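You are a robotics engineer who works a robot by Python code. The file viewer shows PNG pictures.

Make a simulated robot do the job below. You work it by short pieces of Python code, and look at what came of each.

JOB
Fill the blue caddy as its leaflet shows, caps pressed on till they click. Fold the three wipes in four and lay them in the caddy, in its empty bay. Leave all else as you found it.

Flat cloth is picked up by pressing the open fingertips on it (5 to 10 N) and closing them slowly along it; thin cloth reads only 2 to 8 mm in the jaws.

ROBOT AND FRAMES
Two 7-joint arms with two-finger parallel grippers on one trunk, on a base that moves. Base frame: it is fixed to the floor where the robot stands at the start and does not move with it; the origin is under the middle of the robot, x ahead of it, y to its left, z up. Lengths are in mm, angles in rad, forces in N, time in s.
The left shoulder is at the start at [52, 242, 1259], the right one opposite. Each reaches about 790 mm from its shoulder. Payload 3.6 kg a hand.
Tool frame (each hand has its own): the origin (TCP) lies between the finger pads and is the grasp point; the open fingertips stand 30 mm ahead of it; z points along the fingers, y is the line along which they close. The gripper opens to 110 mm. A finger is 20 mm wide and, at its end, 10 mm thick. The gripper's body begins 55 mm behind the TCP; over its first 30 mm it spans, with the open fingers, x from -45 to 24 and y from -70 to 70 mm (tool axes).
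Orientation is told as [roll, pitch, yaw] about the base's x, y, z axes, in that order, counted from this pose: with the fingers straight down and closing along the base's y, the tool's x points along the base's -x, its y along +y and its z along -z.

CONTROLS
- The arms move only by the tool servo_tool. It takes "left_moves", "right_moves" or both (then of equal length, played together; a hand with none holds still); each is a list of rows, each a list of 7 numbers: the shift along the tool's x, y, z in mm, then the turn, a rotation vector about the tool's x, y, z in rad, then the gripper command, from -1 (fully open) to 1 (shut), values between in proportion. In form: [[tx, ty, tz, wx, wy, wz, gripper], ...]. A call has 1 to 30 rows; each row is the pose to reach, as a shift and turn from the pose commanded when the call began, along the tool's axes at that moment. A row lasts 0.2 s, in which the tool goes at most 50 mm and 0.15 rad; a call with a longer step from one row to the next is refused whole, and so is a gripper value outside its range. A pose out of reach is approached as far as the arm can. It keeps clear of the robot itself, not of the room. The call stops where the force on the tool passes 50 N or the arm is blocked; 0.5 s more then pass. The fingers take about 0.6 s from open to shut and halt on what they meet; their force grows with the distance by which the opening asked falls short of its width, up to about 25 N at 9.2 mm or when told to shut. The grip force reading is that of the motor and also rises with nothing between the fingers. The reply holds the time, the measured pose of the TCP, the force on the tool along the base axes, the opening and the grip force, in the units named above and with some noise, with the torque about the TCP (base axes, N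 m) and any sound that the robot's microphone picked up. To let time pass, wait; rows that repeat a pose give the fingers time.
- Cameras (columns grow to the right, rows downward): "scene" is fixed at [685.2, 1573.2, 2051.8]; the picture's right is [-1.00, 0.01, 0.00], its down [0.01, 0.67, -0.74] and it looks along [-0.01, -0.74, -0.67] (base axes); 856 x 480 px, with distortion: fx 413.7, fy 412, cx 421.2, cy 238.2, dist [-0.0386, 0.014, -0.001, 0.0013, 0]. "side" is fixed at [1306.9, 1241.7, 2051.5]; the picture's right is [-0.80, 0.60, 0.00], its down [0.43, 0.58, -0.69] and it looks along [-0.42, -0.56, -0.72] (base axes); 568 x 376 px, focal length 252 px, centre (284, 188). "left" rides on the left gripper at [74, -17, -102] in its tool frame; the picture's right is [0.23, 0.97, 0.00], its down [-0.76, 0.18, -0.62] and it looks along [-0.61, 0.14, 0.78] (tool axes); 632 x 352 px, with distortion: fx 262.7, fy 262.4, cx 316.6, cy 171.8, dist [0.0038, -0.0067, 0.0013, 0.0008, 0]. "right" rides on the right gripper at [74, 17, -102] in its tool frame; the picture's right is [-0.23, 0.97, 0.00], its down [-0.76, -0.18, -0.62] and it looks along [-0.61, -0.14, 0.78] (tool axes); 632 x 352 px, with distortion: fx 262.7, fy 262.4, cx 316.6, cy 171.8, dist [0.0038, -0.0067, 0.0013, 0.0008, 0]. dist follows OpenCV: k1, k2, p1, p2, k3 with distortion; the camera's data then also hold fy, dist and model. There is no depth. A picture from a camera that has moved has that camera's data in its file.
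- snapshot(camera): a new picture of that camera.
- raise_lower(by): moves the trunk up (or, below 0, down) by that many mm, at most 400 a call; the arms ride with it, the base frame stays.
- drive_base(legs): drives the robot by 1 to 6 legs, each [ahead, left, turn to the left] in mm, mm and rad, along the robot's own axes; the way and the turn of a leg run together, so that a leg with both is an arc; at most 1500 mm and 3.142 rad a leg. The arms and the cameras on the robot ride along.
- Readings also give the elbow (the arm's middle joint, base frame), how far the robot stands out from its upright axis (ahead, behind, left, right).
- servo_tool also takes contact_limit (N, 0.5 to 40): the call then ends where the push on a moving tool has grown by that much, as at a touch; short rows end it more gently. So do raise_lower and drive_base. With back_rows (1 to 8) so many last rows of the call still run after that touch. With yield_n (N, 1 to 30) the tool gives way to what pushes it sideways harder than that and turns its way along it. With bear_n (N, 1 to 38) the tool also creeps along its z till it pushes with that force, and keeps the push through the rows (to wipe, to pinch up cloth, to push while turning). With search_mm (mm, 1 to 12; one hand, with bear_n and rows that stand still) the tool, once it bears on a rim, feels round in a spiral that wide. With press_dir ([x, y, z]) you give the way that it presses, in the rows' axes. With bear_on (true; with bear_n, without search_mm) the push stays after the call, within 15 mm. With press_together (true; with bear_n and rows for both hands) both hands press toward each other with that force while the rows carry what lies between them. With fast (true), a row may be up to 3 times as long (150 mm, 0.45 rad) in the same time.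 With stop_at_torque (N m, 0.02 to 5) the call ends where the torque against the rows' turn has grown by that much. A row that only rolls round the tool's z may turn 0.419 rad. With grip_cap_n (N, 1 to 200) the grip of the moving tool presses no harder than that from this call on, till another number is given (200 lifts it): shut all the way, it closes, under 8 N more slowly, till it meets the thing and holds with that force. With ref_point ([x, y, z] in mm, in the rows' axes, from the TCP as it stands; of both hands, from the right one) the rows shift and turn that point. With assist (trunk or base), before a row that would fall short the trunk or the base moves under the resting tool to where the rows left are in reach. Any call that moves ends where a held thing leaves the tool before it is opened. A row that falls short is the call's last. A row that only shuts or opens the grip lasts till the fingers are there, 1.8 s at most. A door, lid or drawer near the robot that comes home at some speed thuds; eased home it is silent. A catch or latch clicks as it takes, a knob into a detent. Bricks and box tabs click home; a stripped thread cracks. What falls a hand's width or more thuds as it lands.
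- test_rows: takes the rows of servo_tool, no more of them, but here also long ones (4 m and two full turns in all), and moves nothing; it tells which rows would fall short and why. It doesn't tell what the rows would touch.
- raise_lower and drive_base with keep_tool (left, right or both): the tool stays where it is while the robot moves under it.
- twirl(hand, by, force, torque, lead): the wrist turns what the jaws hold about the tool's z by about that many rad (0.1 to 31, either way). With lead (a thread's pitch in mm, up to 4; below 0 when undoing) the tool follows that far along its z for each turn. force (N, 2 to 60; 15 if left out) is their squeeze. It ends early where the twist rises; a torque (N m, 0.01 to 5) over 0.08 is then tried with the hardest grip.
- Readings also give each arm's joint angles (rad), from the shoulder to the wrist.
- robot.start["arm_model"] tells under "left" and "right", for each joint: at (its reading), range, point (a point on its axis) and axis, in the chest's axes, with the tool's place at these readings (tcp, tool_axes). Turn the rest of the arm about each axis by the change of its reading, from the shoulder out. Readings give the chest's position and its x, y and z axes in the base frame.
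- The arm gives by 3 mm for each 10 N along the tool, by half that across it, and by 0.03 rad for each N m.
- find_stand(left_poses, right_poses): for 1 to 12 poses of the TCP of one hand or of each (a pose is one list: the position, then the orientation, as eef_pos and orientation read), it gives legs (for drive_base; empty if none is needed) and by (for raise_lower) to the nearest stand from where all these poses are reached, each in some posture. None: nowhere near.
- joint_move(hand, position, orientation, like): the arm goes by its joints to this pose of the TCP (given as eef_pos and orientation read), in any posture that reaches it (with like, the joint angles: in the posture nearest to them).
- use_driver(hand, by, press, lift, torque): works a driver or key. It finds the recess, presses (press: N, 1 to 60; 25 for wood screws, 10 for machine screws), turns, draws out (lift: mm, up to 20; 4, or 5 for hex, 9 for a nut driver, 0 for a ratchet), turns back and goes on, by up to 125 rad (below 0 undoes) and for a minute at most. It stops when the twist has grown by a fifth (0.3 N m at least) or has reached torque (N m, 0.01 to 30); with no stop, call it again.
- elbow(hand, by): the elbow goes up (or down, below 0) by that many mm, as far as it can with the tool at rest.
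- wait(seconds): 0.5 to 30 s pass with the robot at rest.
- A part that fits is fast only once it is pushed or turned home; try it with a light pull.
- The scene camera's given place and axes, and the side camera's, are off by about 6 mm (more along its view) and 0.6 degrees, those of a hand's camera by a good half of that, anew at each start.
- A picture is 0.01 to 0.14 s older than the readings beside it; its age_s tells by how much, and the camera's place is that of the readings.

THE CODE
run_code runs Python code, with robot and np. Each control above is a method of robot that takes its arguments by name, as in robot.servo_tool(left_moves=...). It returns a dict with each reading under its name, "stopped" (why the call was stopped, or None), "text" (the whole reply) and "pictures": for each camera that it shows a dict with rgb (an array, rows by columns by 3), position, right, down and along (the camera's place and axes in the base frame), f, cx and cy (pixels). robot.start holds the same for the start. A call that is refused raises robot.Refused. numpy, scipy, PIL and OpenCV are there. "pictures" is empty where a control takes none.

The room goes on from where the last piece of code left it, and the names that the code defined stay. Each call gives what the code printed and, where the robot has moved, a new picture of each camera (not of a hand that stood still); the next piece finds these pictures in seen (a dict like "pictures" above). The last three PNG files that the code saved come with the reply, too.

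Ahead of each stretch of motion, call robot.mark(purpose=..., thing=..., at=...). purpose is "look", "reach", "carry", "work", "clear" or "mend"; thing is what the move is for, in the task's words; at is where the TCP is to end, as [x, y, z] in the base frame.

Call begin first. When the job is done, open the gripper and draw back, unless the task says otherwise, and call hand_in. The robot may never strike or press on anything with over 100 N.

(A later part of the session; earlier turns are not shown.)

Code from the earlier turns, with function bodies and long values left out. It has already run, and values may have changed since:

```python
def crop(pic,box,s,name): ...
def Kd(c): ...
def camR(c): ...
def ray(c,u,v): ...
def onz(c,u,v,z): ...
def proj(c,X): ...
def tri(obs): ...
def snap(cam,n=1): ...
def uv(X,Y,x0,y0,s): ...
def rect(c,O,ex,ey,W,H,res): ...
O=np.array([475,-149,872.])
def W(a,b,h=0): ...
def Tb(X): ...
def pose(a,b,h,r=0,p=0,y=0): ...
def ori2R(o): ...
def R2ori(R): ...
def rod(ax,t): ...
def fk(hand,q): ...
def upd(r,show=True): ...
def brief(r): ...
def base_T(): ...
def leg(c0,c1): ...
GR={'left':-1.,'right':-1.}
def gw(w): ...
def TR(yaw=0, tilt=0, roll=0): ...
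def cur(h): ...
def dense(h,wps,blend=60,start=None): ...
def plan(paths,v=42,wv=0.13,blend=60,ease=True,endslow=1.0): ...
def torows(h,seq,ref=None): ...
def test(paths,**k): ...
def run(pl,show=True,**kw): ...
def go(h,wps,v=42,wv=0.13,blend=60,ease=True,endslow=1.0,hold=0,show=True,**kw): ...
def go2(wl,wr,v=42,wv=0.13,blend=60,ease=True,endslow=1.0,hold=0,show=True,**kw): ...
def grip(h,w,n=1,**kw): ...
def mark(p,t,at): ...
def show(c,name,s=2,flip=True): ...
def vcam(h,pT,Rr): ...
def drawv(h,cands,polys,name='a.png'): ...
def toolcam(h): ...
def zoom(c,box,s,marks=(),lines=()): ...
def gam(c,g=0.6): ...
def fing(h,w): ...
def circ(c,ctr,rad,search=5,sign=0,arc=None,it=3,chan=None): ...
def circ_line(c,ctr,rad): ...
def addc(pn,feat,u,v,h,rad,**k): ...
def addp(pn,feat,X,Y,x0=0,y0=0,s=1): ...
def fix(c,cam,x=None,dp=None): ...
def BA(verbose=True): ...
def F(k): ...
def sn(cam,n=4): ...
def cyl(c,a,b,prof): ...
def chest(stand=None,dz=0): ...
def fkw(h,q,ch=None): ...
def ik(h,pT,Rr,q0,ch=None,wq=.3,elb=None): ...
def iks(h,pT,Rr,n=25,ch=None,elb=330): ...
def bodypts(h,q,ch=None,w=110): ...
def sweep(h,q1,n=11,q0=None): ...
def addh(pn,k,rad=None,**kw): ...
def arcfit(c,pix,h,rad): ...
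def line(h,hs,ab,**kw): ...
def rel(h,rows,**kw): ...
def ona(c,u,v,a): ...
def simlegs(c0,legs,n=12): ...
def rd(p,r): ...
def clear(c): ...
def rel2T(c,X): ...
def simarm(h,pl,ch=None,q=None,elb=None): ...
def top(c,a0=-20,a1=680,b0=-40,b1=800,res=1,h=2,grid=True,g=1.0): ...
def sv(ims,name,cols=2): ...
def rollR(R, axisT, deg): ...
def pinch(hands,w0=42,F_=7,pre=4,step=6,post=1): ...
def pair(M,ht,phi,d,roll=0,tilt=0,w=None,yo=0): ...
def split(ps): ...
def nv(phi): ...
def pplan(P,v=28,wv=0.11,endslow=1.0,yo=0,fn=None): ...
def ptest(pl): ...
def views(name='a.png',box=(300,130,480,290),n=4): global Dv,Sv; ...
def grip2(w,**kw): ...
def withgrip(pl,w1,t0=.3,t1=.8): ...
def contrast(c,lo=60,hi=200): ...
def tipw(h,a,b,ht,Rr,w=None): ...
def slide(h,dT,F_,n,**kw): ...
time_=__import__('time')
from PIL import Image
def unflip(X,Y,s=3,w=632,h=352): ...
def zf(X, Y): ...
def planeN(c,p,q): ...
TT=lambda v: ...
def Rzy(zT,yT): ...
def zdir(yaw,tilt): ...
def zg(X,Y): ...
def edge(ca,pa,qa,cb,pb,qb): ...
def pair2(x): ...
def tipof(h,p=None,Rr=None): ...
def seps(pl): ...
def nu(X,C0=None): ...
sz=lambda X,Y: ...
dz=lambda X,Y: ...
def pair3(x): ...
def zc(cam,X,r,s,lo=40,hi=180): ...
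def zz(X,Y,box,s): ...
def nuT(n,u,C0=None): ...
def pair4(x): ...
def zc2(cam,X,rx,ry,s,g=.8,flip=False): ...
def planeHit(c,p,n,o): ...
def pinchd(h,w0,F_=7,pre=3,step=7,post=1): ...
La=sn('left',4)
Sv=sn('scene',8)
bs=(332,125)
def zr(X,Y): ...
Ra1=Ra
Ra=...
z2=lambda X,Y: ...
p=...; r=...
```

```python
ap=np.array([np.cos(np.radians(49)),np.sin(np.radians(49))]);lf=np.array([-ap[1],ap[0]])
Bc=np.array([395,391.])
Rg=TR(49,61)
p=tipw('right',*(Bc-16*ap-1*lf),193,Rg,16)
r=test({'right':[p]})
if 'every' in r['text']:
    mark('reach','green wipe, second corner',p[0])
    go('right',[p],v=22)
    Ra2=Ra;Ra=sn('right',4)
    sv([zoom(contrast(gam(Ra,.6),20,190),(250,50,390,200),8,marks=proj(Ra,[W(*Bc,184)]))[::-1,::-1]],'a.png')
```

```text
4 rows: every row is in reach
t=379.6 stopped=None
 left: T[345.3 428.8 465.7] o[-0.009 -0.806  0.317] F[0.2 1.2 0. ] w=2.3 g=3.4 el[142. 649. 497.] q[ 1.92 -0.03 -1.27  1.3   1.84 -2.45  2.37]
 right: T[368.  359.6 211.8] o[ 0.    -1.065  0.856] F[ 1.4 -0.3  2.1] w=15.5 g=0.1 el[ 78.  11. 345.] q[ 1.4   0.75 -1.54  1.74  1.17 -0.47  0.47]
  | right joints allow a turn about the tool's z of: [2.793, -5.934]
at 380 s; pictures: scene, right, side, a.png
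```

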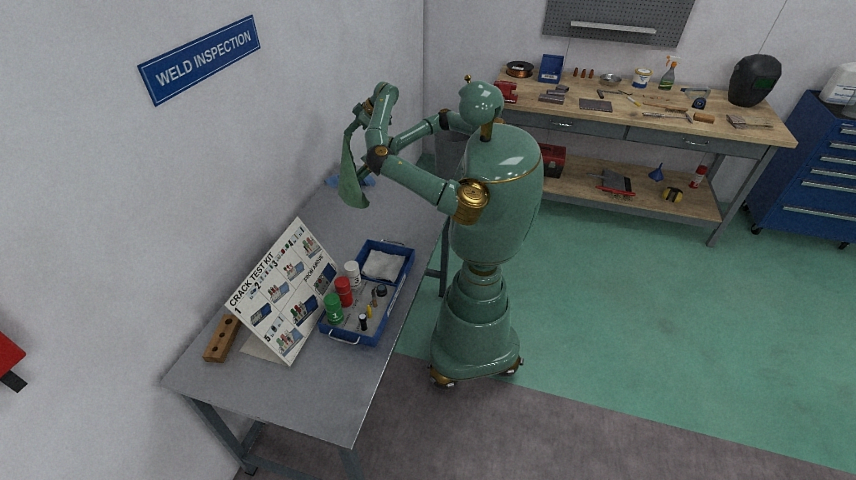

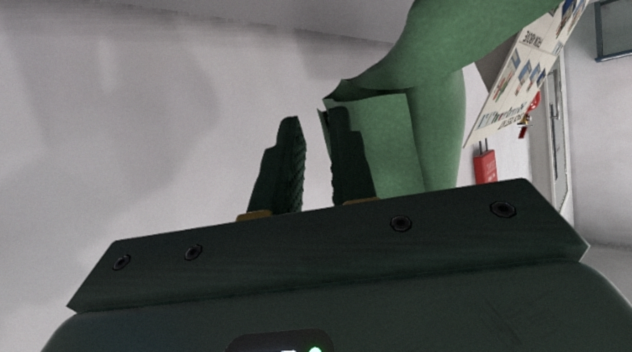

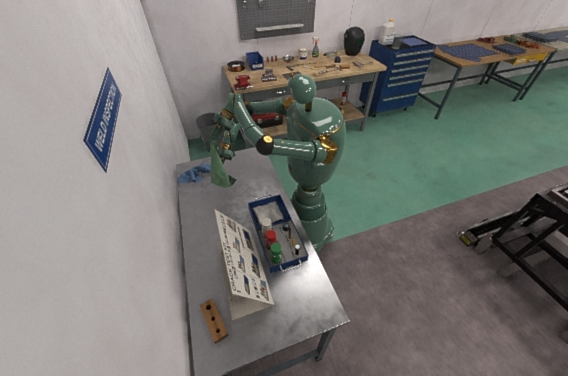

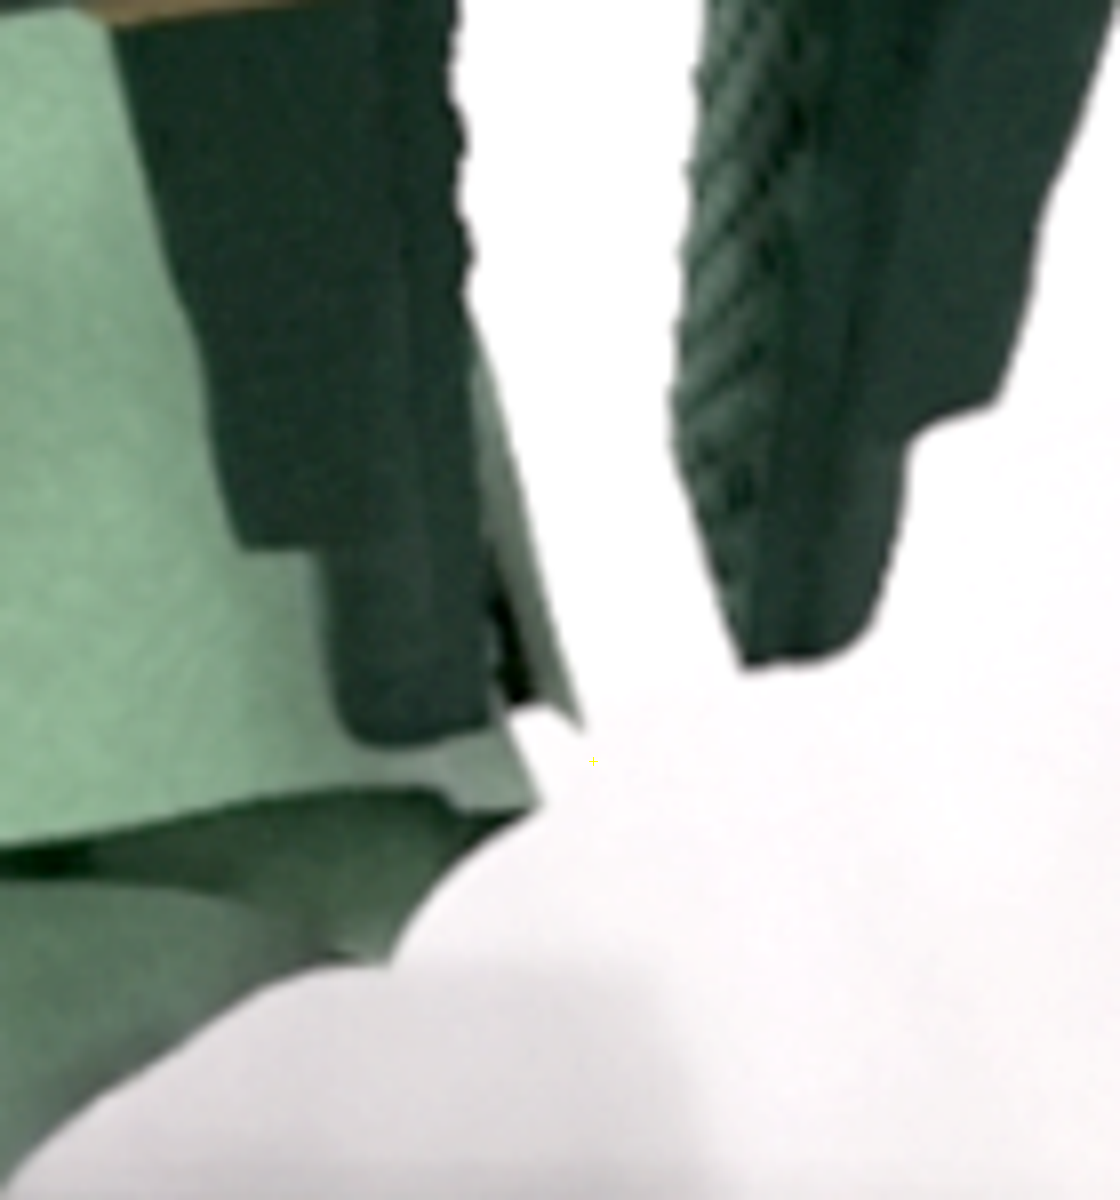

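```python
z3=lambda X,Y:zz(X,Y,(250,50,390,200),8)
X,e=tri([(Ra,*z3(585,732)),(Ra2,*z2(693,605))]);print(Tb(X).round(1),e)
X_,e=tri([(Ra,*z3(585,732)),(Ra2,*z2(693,605)),(Ra1,*zr(826,540))]);print(Tb(X_).round(1),e)
p0,R0=cur('right');tool=lambda X:(R0.T@(X-p0)).round(1)
print('corner in tool',tool(X),tool(X_))
n1=planeN(Ra1,zr(735,300),zr(795,470))
for q in [(545,620),(500,420),(470,310)]:
    Y=planeHit(Ra,z3(*q),n1,Ra1['position']);print(Tb(Y).round(),tool(Y))
```

```text
[393.5 389.4 186.5] [0.2665030123215423, 0.2665030123215324]
[396.5 392.6 185.4] [0.649547105997182, 1.2334488951290516, 1.8593276807496628]
corner in tool [ 3.1  0.3 46.6] [ 2.   0.1 50.9]
[400. 398. 195.] [-9.3  1.  51.9]
[405. 404. 212.] [-27.9   0.9  50.3]
[407. 406. 222.] [-38.3   1.4  48. ]
at 380 s; pictures: none, as the robot has not moved
```

```python
g=GR['right']
mark('reach','green wipe, second corner',Tb(p0+R0@[-9,-2.5,36]))
rel('right',[(-2,-1.5,8,g),(-4.5,-2.5,18,g),(-7,-2.5,28,g),(-8.5,-2.5,34,g),(-9,-2.5,36,g),(-9,-2.5,36,g),(-9,-2.5,36,gw(6)),(-9,-2.5,36,1),(-9,-2.5,36,1)])
Ra=sn('right',4)
sv([zoom(contrast(gam(Ra,.6),20,190),(250,20,420,200),6)[::-1,::-1]],'a.png')
```

```text
t=381.7 stopped=None
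 left: T[345.2 428.8 465.7] o[-0.009 -0.806  0.317] F[-0.1  1.2 -0.3] w=2.3 g=3.7 el[142. 649. 497.] q[ 1.92 -0.03 -1.27  1.3   1.84 -2.45  2.37]
 right: T[392.8 383.9 202.1] o[-0.009 -1.059  0.863] F[ 1.5 -0.5  2.1] w=1.7 g=24.9 el[ 99.  41. 341.] q[ 1.4   0.64 -1.56  1.6   1.2  -0.45  0.42]
  | right joints allow a turn about the tool's z of: [2.793, -6.109]
at 382 s; pictures: scene, right, side, a.png
```

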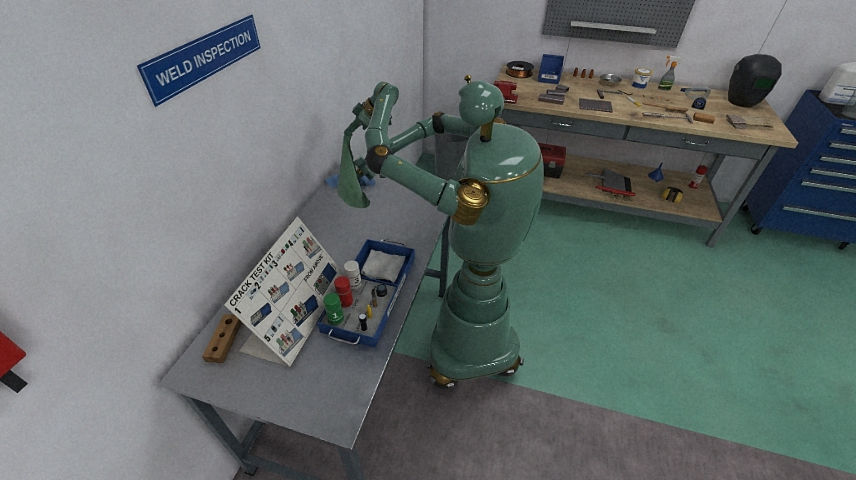

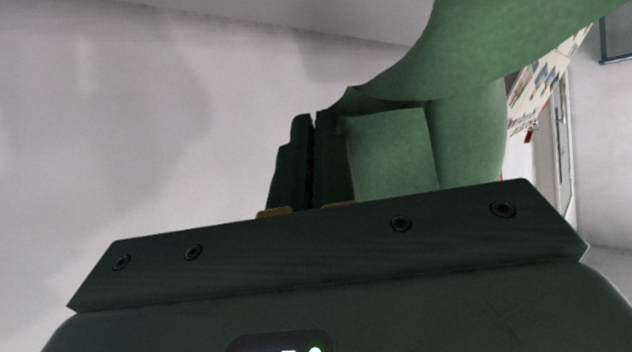

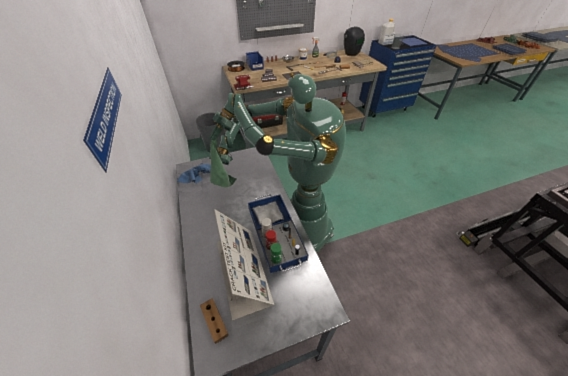

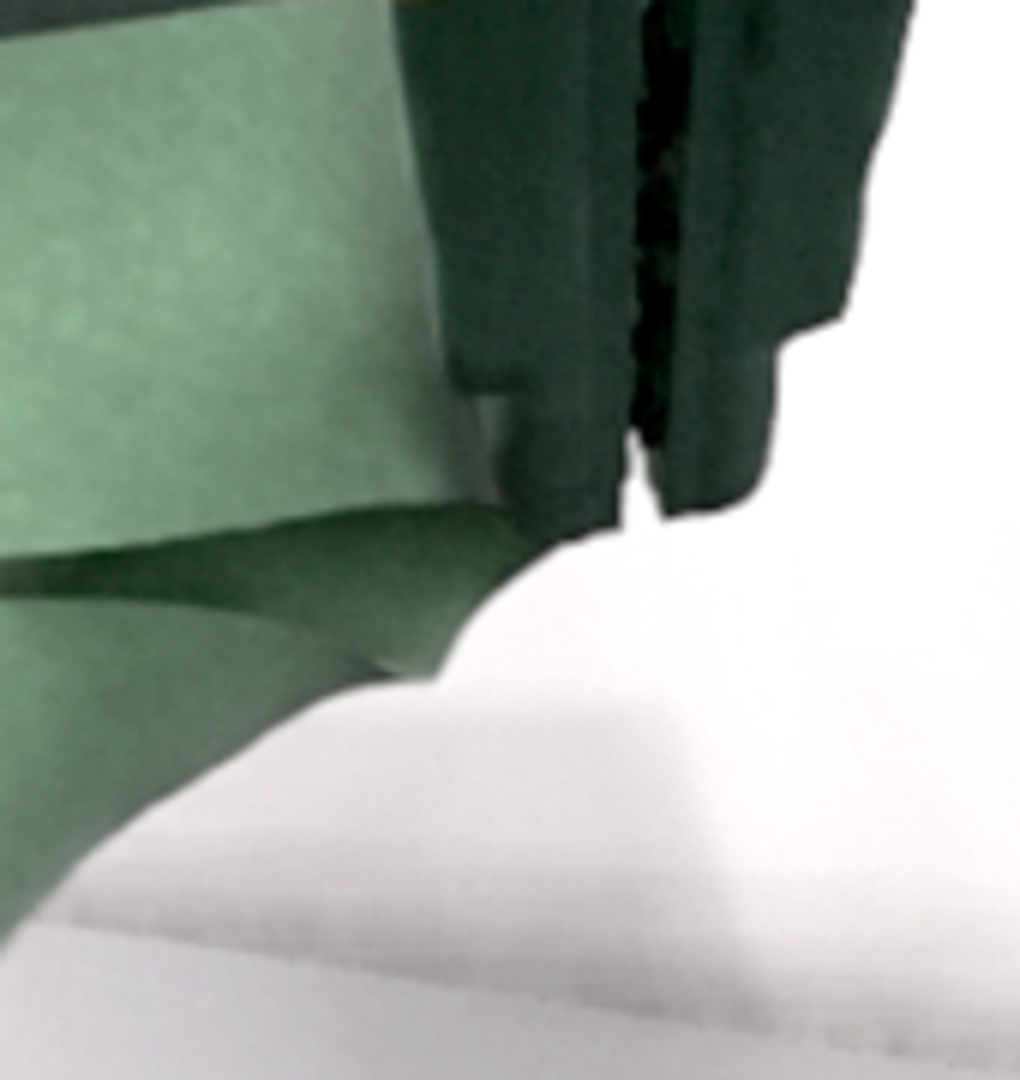

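```python
print(tipof('left').round(),tipof('right').round(),np.linalg.norm(tipof('left')-tipof('right')))
C1=np.array([215,330.]);n1_=nv(10)
Mh=C1+150*n1_
w3=pair3([*Mh,340,10,126,26,10,-8,0,0,0])
wl=[tipw('left',365,432,425,TR(-20,42)),tipw('left',372,430,385,TR(-62,32)),w3[0]]
wr=[tipw('right',372,325,205,TR(60,48)),tipw('right',350,232,255,TR(72,26)),w3[1]]
pl=plan({'left':wl,'right':wr},v=28,wv=.12,endslow=1.8)
print(seps(pl));ptest(pl)
```

```text
[366. 450. 468.] [398. 411. 210.] 263.3854364438705
[261. 256. 252. 249. 245. 241. 237. 234. 232. 231. 230. 229. 229. 230.
 231. 233. 236. 241. 246. 250. 252.]
21 rows: right hand would fall short: row 14, 15, 16, 17, 18, 19, 20, 21 (row 14: joint 5 at its end (1 is at the shoulder); short by 5.0 mm and 0.035 rad; no clear posture reaches the last pose from here; it does with the base 200.0 mm ahead and 0.0 to the left and the trunk moved by 150.0; with assist the robot looks for a place from which the rows are in reach)
at 382 s; pictures: scene, side
```

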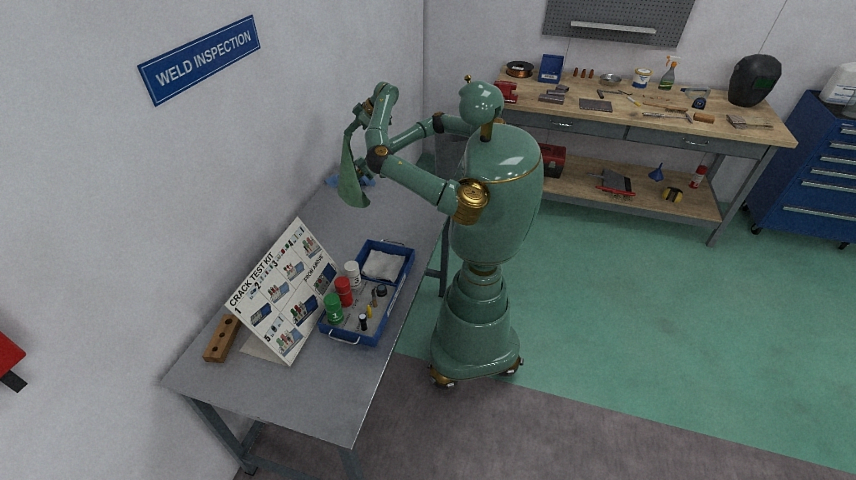

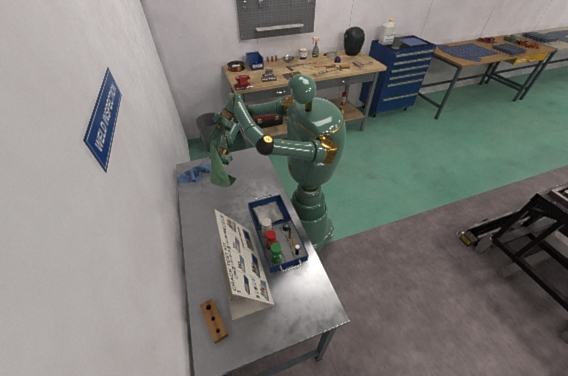

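```python
R0=np.diag([-1.,1,-1])
print(tipof('left').round(),tipof('right').round(),np.linalg.norm(tipof('left')-tipof('right')))
w3=pair3([*Mh,340,10,126,26,10,-8,0,0,0])
wl=[tipw('left',365,432,425,TR(-20,42)),tipw('left',372,430,385,TR(-62,32)),w3[0]]
wr=[tipw('right',372,325,205,TR(60,48)),tipw('right',350,232,255,TR(72,26)),w3[1]]
pl=plan({'left':wl,'right':wr},v=28,wv=.12,endslow=1.8)
print(seps(pl));ptest(pl)
```

```text
[366. 435. 442.] [410. 404. 183.] 264.36422398565304
[261. 256. 252. 248. 244. 240. 237. 234. 232. 231. 230. 229. 229. 231.
 233. 235. 238. 243. 247. 250. 252.]
21 rows: every row is in reach
at 382 s; pictures: scene, side
```

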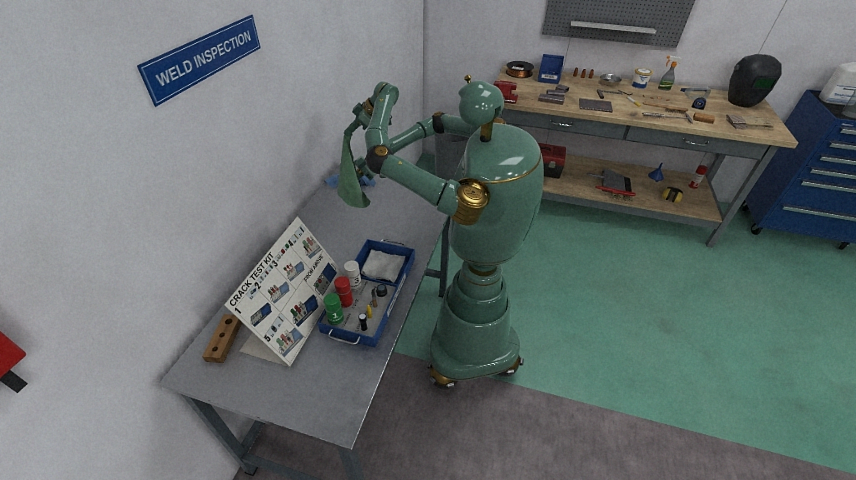

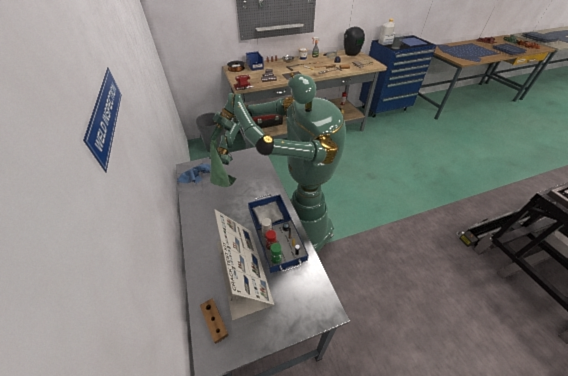

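```python
wl=[tipw('left',365,432,438,TR(-20,42)),tipw('left',372,430,405,TR(-62,32)),w3[0]]
wr=[tipw('right',372,322,220,TR(60,48)),tipw('right',350,222,282,TR(72,26)),w3[1]]
pl=plan({'left':wl,'right':wr},v=28,wv=.12,endslow=1.8)
print(seps(pl))
if ptest(pl):
    mark('work','green wipe, spread by two corners',w3[1][0])
    run(pl);time_.sleep(1.5)
    La=sn('left',3);Ra=sn('right',3);views('a.png',(310,100,450,250))
    sv([gam(La,.7)['rgb'][::-1,::-1],gam(Ra,.7)['rgb'][::-1,::-1]],'b.png',1)
    Image.open('b.png').resize((1264,1408),Image.LANCZOS).save('b.png')
```

```text
[261. 256. 251. 247. 243. 239. 236. 234. 233. 232. 232. 232. 233. 236.
 238. 239. 241. 245. 248. 251. 252.]
21 rows: every row is in reach
t=387.1 stopped=None
 left: T[373.1 435.4 370.1] o[ 0.461 -0.159 -1.819] F[-0.3  0.4 -0.1] w=2.3 g=3.5 el[152. 675. 378.] q[ 1.48  0.03 -0.81  1.29  1.66 -2.2  -0.06]
 right: T[329.  185.6 370. ] o[-0.454  0.122  1.336] F[ 1.4 -1.  -0.1] w=1.7 g=24.9 el[ 59.  10. 526.] q[ 2.16  0.75 -1.85  1.74  2.05 -1.83  0.16]
  | left joints allow a turn about the tool's z of: [2.967, -3.142]
  | right joints allow a turn about the tool's z of: [3.142, -3.316]
at 389 s; pictures: scene, right, left, side, a.png, b.png
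```

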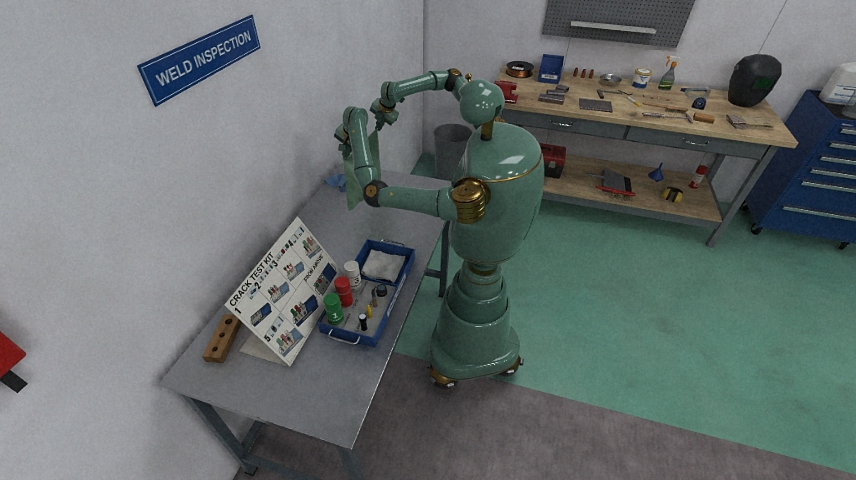

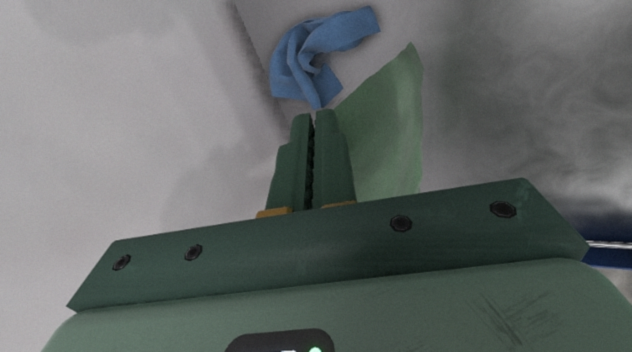

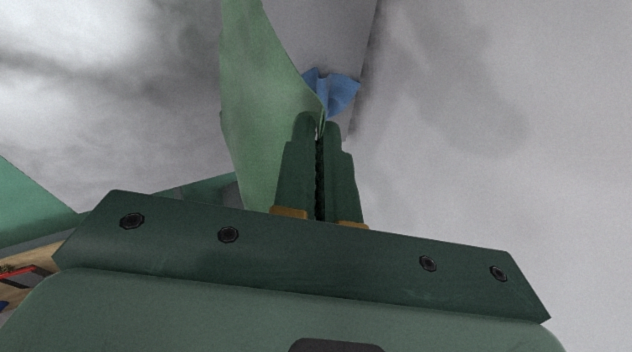

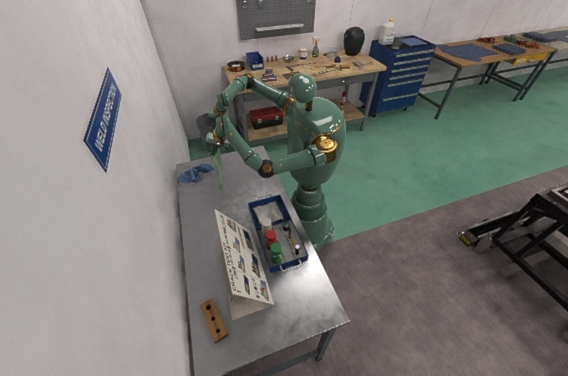

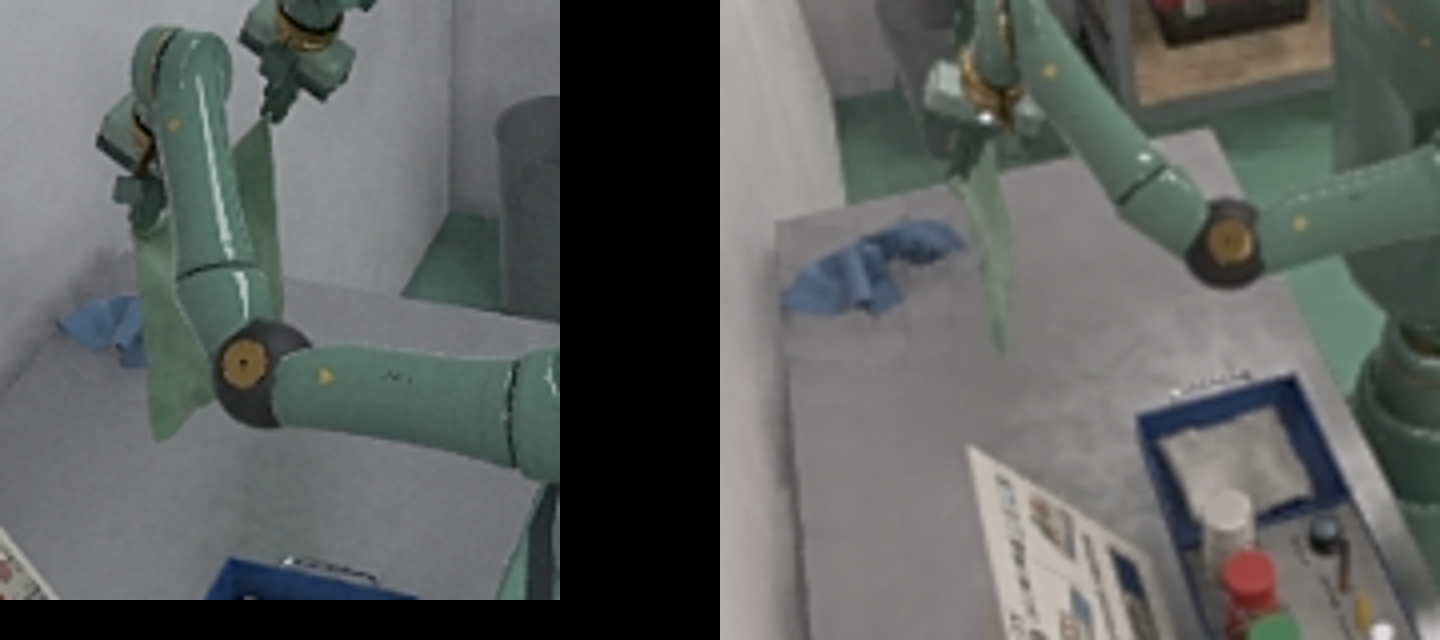

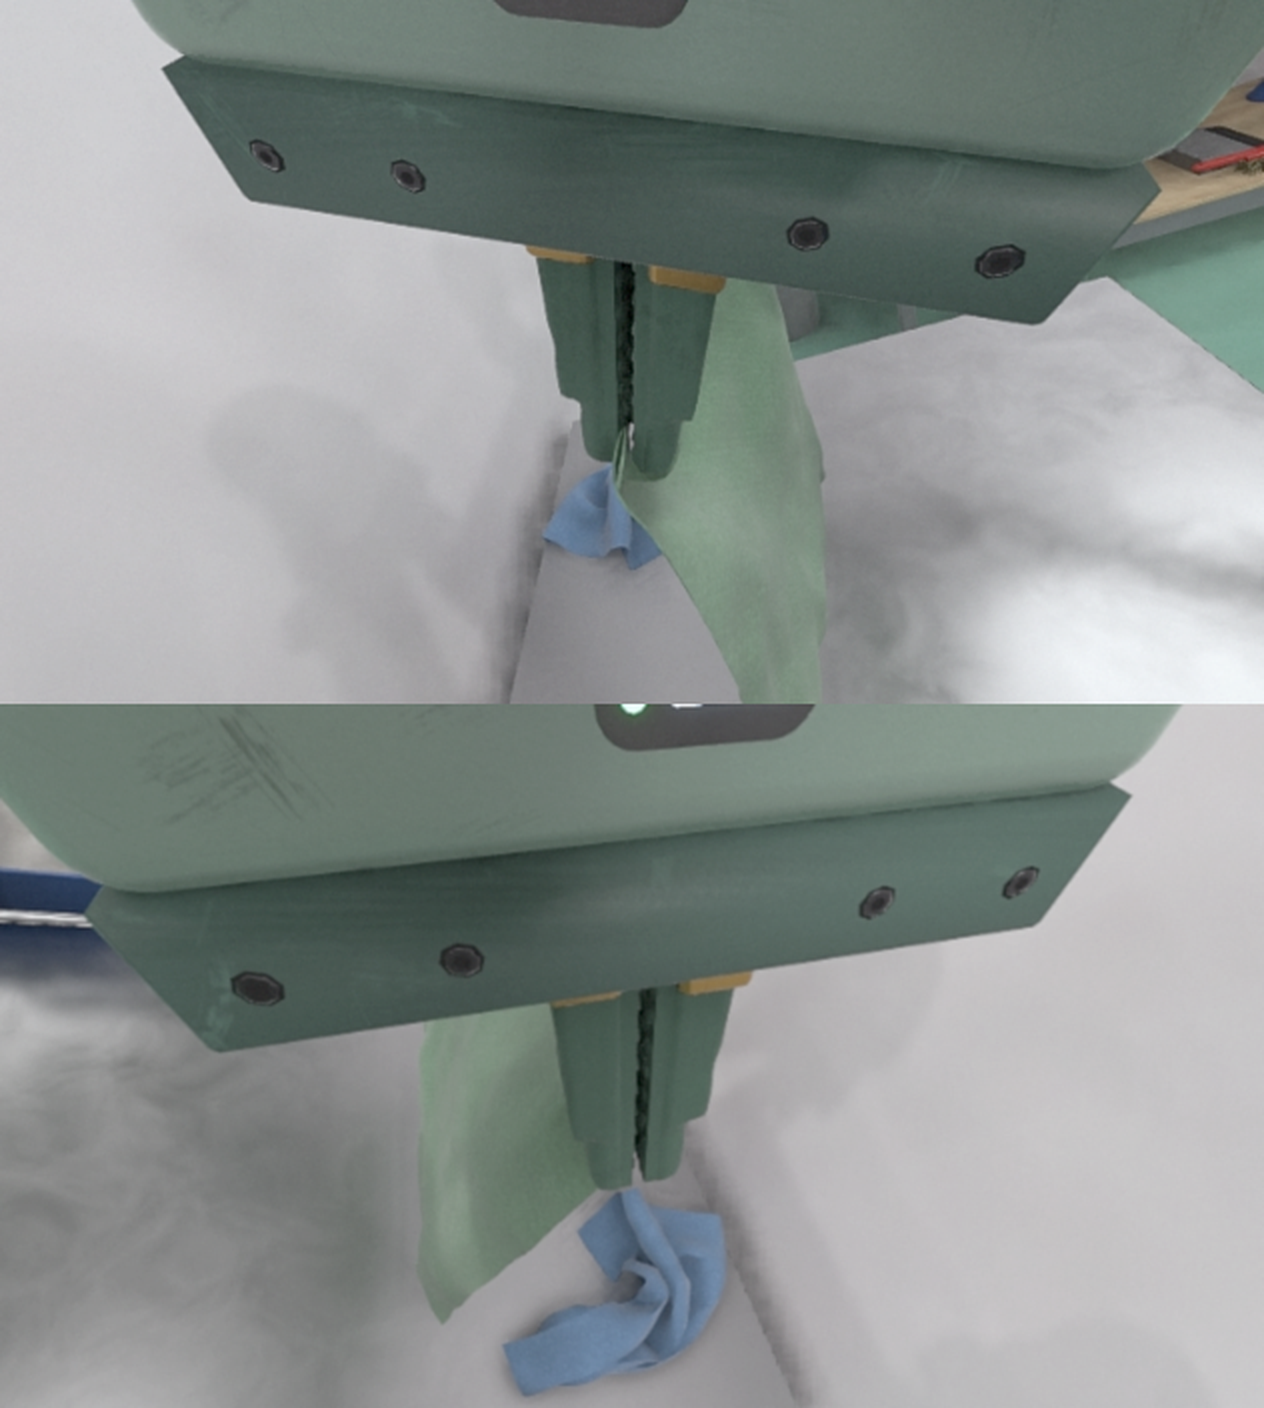

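```python
Rblue1,Lblue1=Ra,La
Sv=sn('scene',5);Dv=sn('side',5);Ra=sn('right',3);La=sn('left',3)
sv([zoom(gam(Sv,.7),(335,120,390,215),11),zoom(gam(Dv,.7),(205,140,235,195),19)],'a.png')
X,e=tri([(Sv,*sz(157,441)),(Dv,*dz(1002,356))]);print('BL',Tb(X).round(),e)
o,r=ray(Ra,*unflip(443,1322-704,2));print([Tb(onz(Ra,*unflip(443,1322-704,2),O[2]+h)).round() for h in (40,55,70)])
print(tipof('left').round(),tipof('right').round())
```

```text
BL [391. 450.  83.] [0.1805003010119109, 0.18050030101166067]
[array([352., 184.,  40.]), array([348., 183.,  55.]), array([345., 181.,  70.])]
[385. 428. 340.] [341. 179. 339.]
at 389 s; pictures: a.png
```

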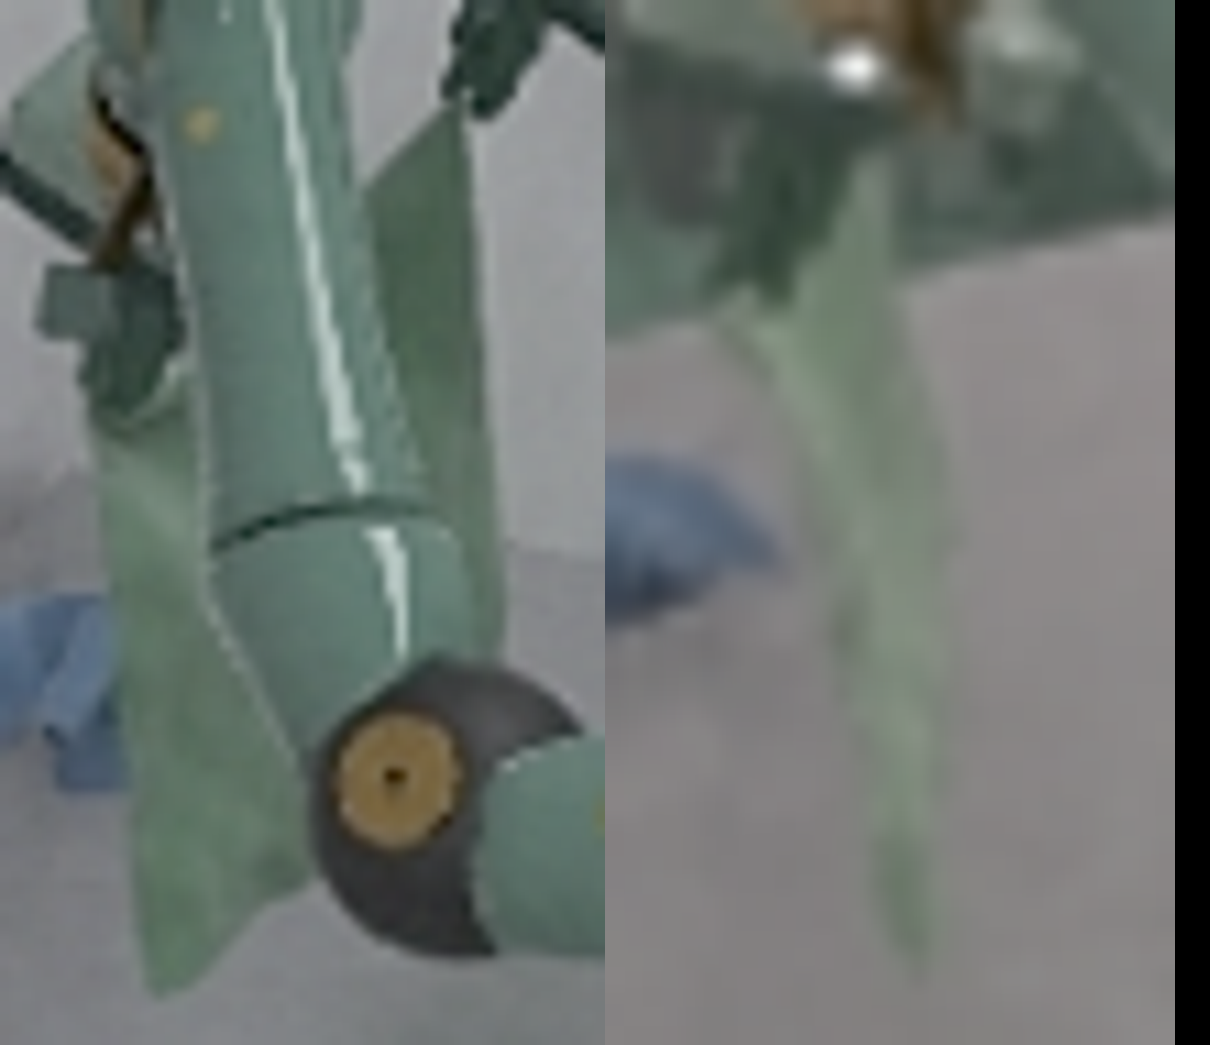

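```python
C=np.array([232,312.]);n_=nv(42);u_=np.array([np.sin(np.radians(42)),np.cos(np.radians(42))])
def crow(sL,hL,sR,hR,roll,d=130,tl=6,tr=-6,uo=-8):
    M=C+(sL+sR)/2*n_+uo*u_;return [*M,(hL+hR)/2,42+np.degrees(np.arctan2(sL-sR,2*d)),d,roll,tl,tr,0,0,hL-hR]
P=[[*Mh,340,10,126,26,10,-8,0,0,0],
   [255,345,318,26,129,16,8,-6,0,0,-12],
   crow(-92,280,-92,298,4)]
P2=[P[-1],crow(-82,254,-82,272,6),crow(-45,232,-45,250,12),crow(10,187,10,205,21),crow(78,120,78,138,30)]
pl1=pplan(P,v=24,wv=.1,fn=pair3,endslow=2.2);pl2=pplan(P2,v=22,wv=.1,fn=pair3)
pl={h:pl1[h]+pl2[h] for h in pl1}
print(seps(pl))
if ptest(pl):
    mark('work','green wipe, first fold',Tb(pl['left'][-1][0]))
    run(pl)
    La=sn('left',3);Ra=sn('right',3);views('a.png',(310,130,470,270))
    sv([top(Sv,0,440,110,550,.55,h=2),top(Dv,0,440,110,550,.55,h=2)],'c.png')
    sv([top(La,0,440,110,550,.55,h=2),top(Ra,0,440,110,550,.55,h=2)],'b.png')
```

```text
[252. 253. 255. 256. 257. 257. 258. 259. 259. 260. 260. 260. 261. 261.
 261. 261. 261. 261. 261. 261. 261. 261. 261. 261. 261. 261. 261. 261.]
28 rows: every row is in reach
t=394.8 stopped=None
 left: T[361.6 363.2 148.7] o[ 0.522 -0.094 -2.362] F[-0.3 -0.1  0.1] w=2.3 g=3.0 el[108. 645. 252.] q[ 1.06 -0.06 -0.87  1.16  1.21 -1.59 -1.  ]
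 right: T[189.4 169.9 167.7] o[-0.527  0.084  0.782] F[ 2.2 -0.5 -0.2] w=1.7 g=24.7 el[ 69.  -3. 462.] q[ 1.95  0.8  -2.21  2.28  1.66 -1.84  1.31]
  | left joints allow a turn about the tool's z of: [2.094, -3.142]
  | right joints allow a turn about the tool's z of: [1.571, -4.363]
at 395 s; pictures: scene, right, left, side, a.png, c.png, b.png
```

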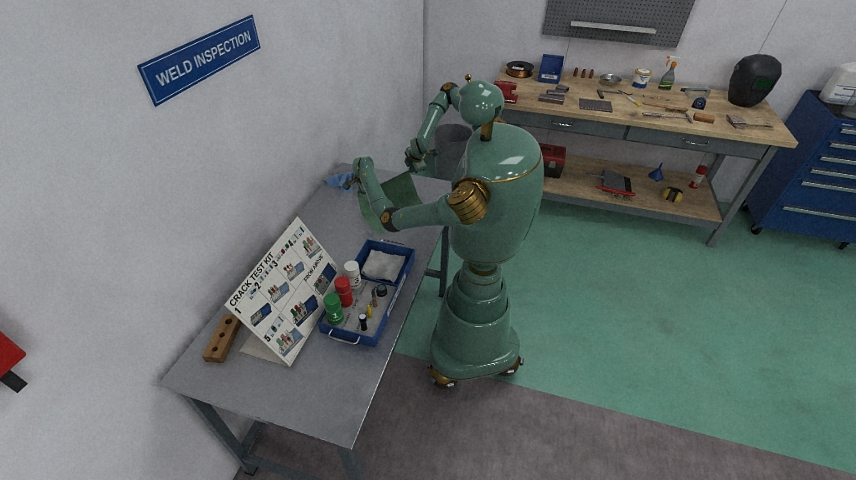

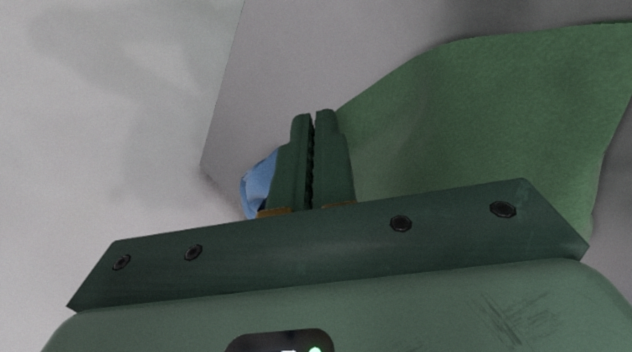

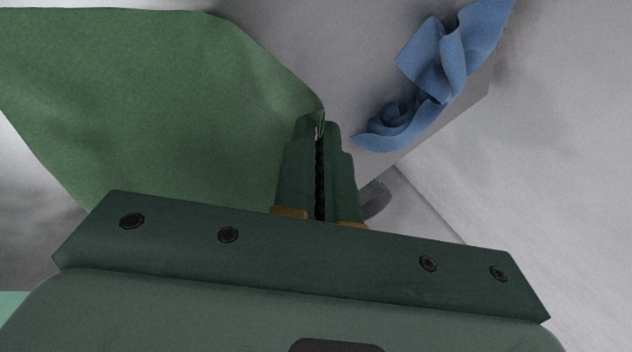

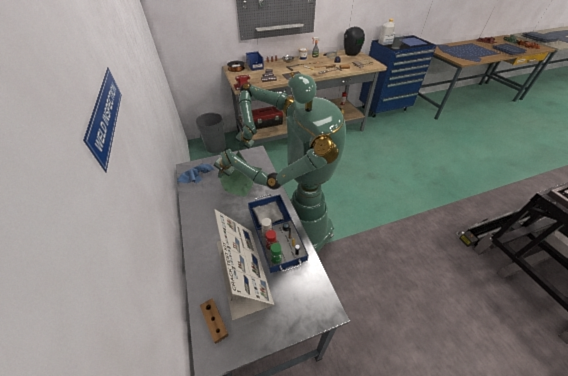

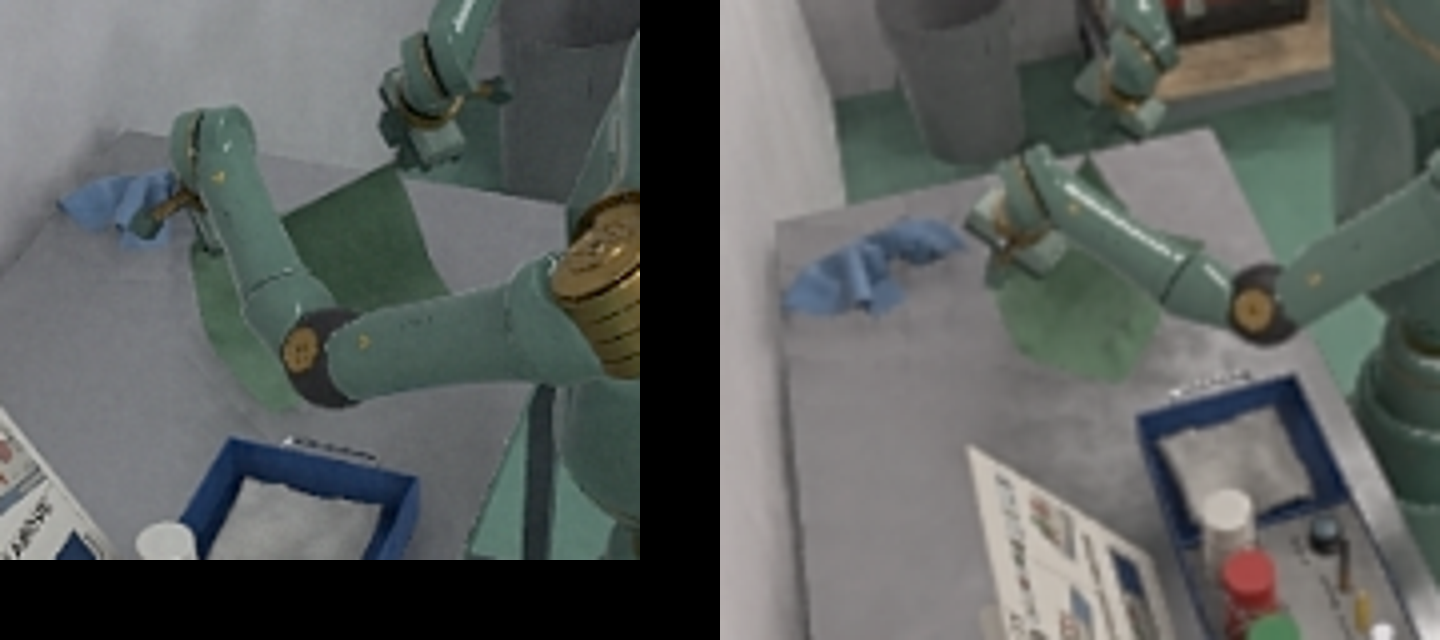

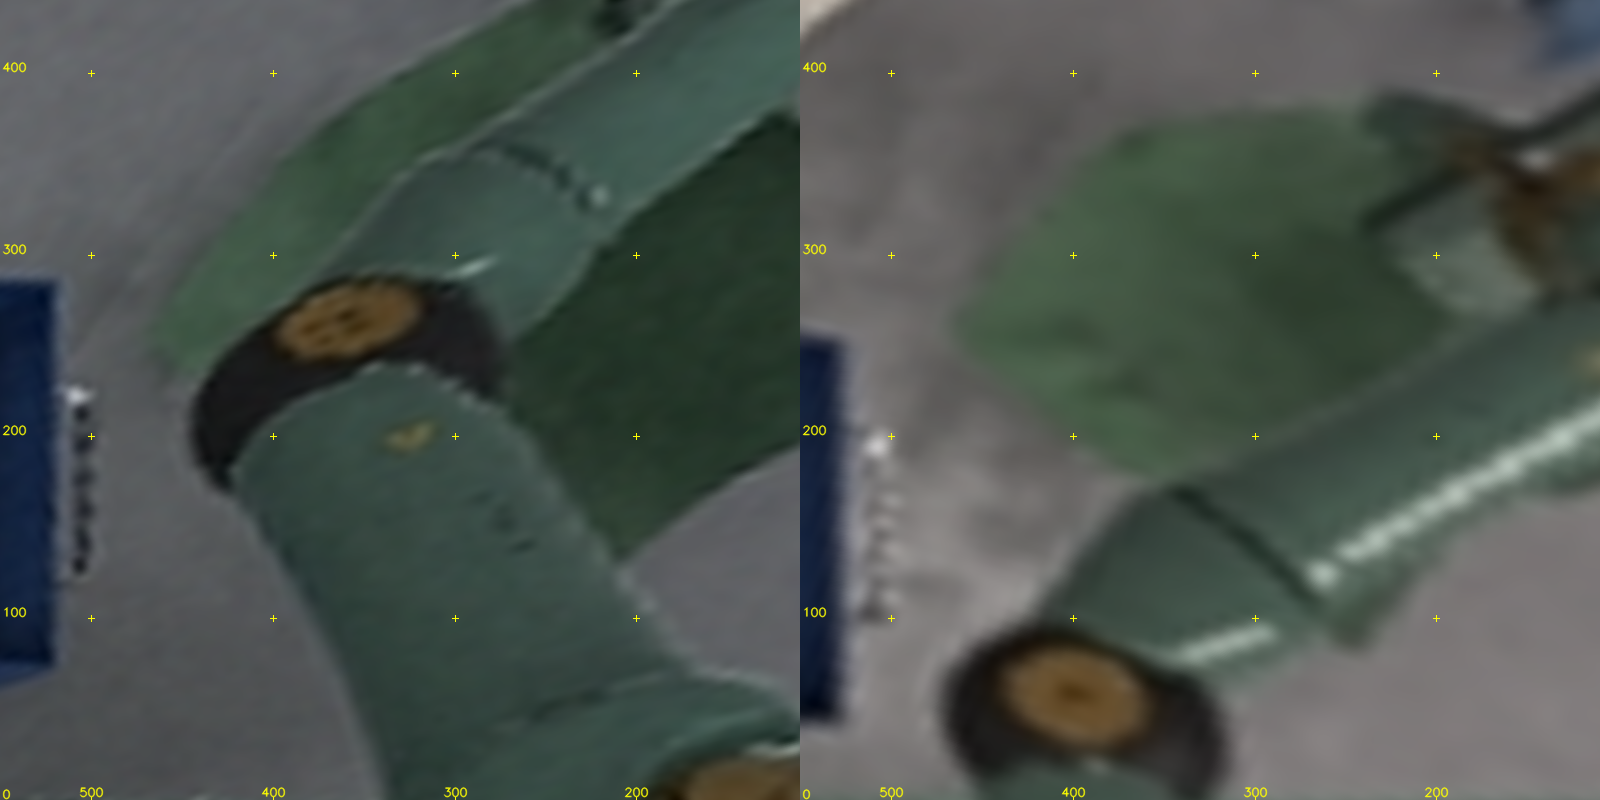

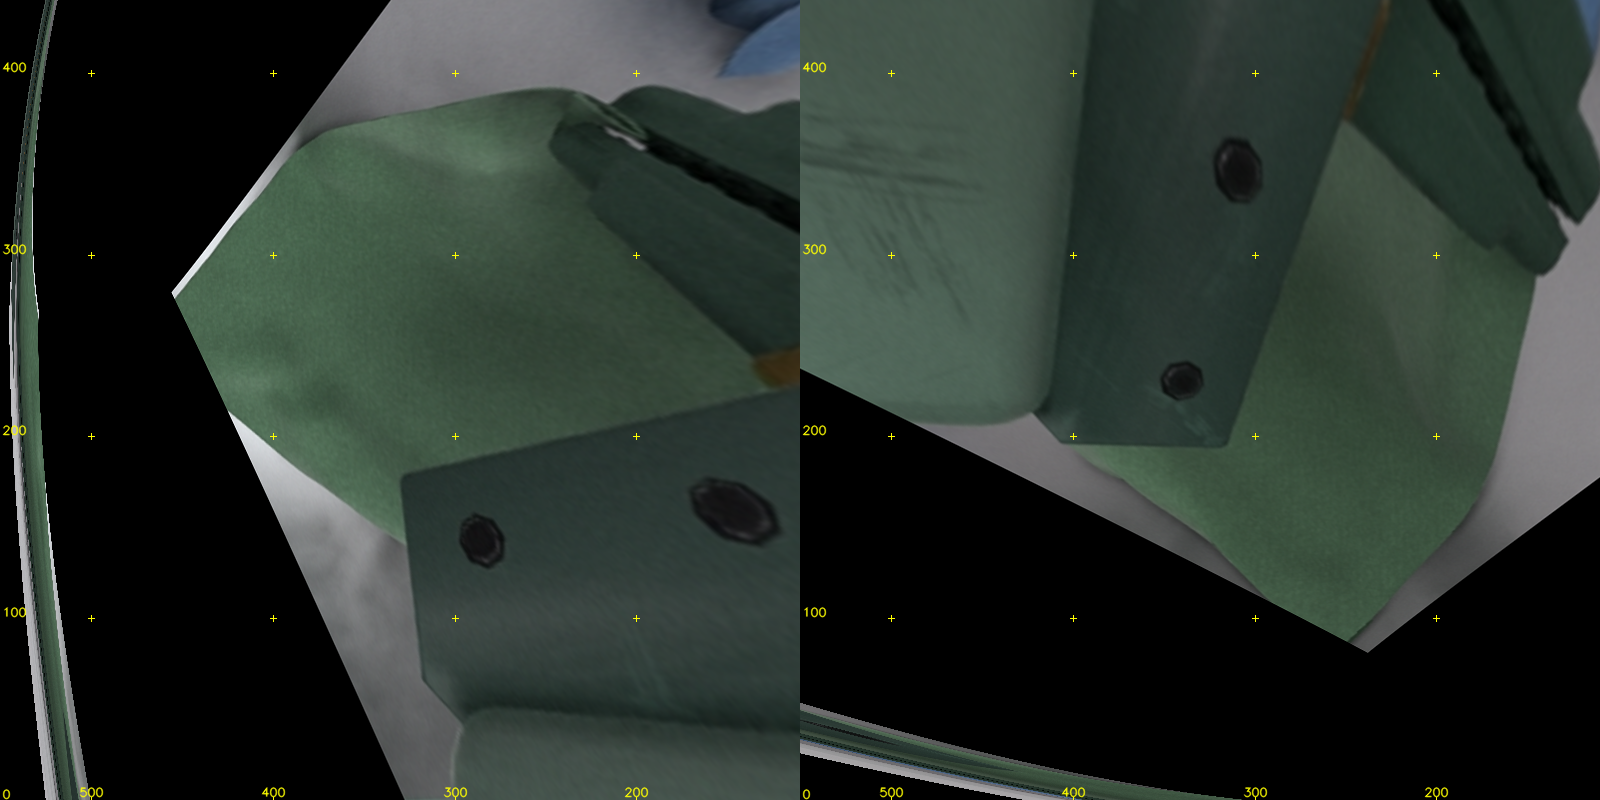

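```python
P=[P2[-1],crow(45,108,40,124,30),crow(0,82,-12,92,27),crow(-28,44,-42,48,24),crow(-41,18,-55,20,22)]
pl=pplan(P,v=22,wv=.1,fn=pair3)
if ptest(pl):
    mark('work','green wipe, first fold',Tb(pl['left'][-1][0]))
    run(pl)
    La=sn('left',3);Ra=sn('right',3)
    sv([zoom(gam(La,.7),(160,10,560,220),4)[::-1,::-1],zoom(gam(Ra,.7),(90,10,490,220),4)[::-1,::-1]],'a.png',1)
    sv([top(La,0,440,110,550,.55,h=2),top(Ra,0,440,110,550,.55,h=2)],'b.png')
```

```text
11 rows: every row is in reach
t=397.6 stopped=None
 left: T[276.7 440.6  48.7] o[ 0.387 -0.093 -2.394] F[-0.3 -0.2  0.4] w=2.3 g=3.3 el[ 55. 724. 183.] q[ 0.78  0.19 -0.94  1.52  1.22 -1.68 -0.93]
 right: T[ 93.1 256.3  52.3] o[-0.388  0.103  0.747] F[ 1.9 -0.7  0. ] w=1.7 g=24.2 el[129.  85. 379.] q[ 1.62  0.46 -2.27  2.27  1.53 -1.77  1.76]
  | left joints allow a turn about the tool's z of: [2.094, -2.967]
  | right joints allow a turn about the tool's z of: [1.222, -4.712]
at 398 s; pictures: scene, right, left, side, a.png, b.png
```

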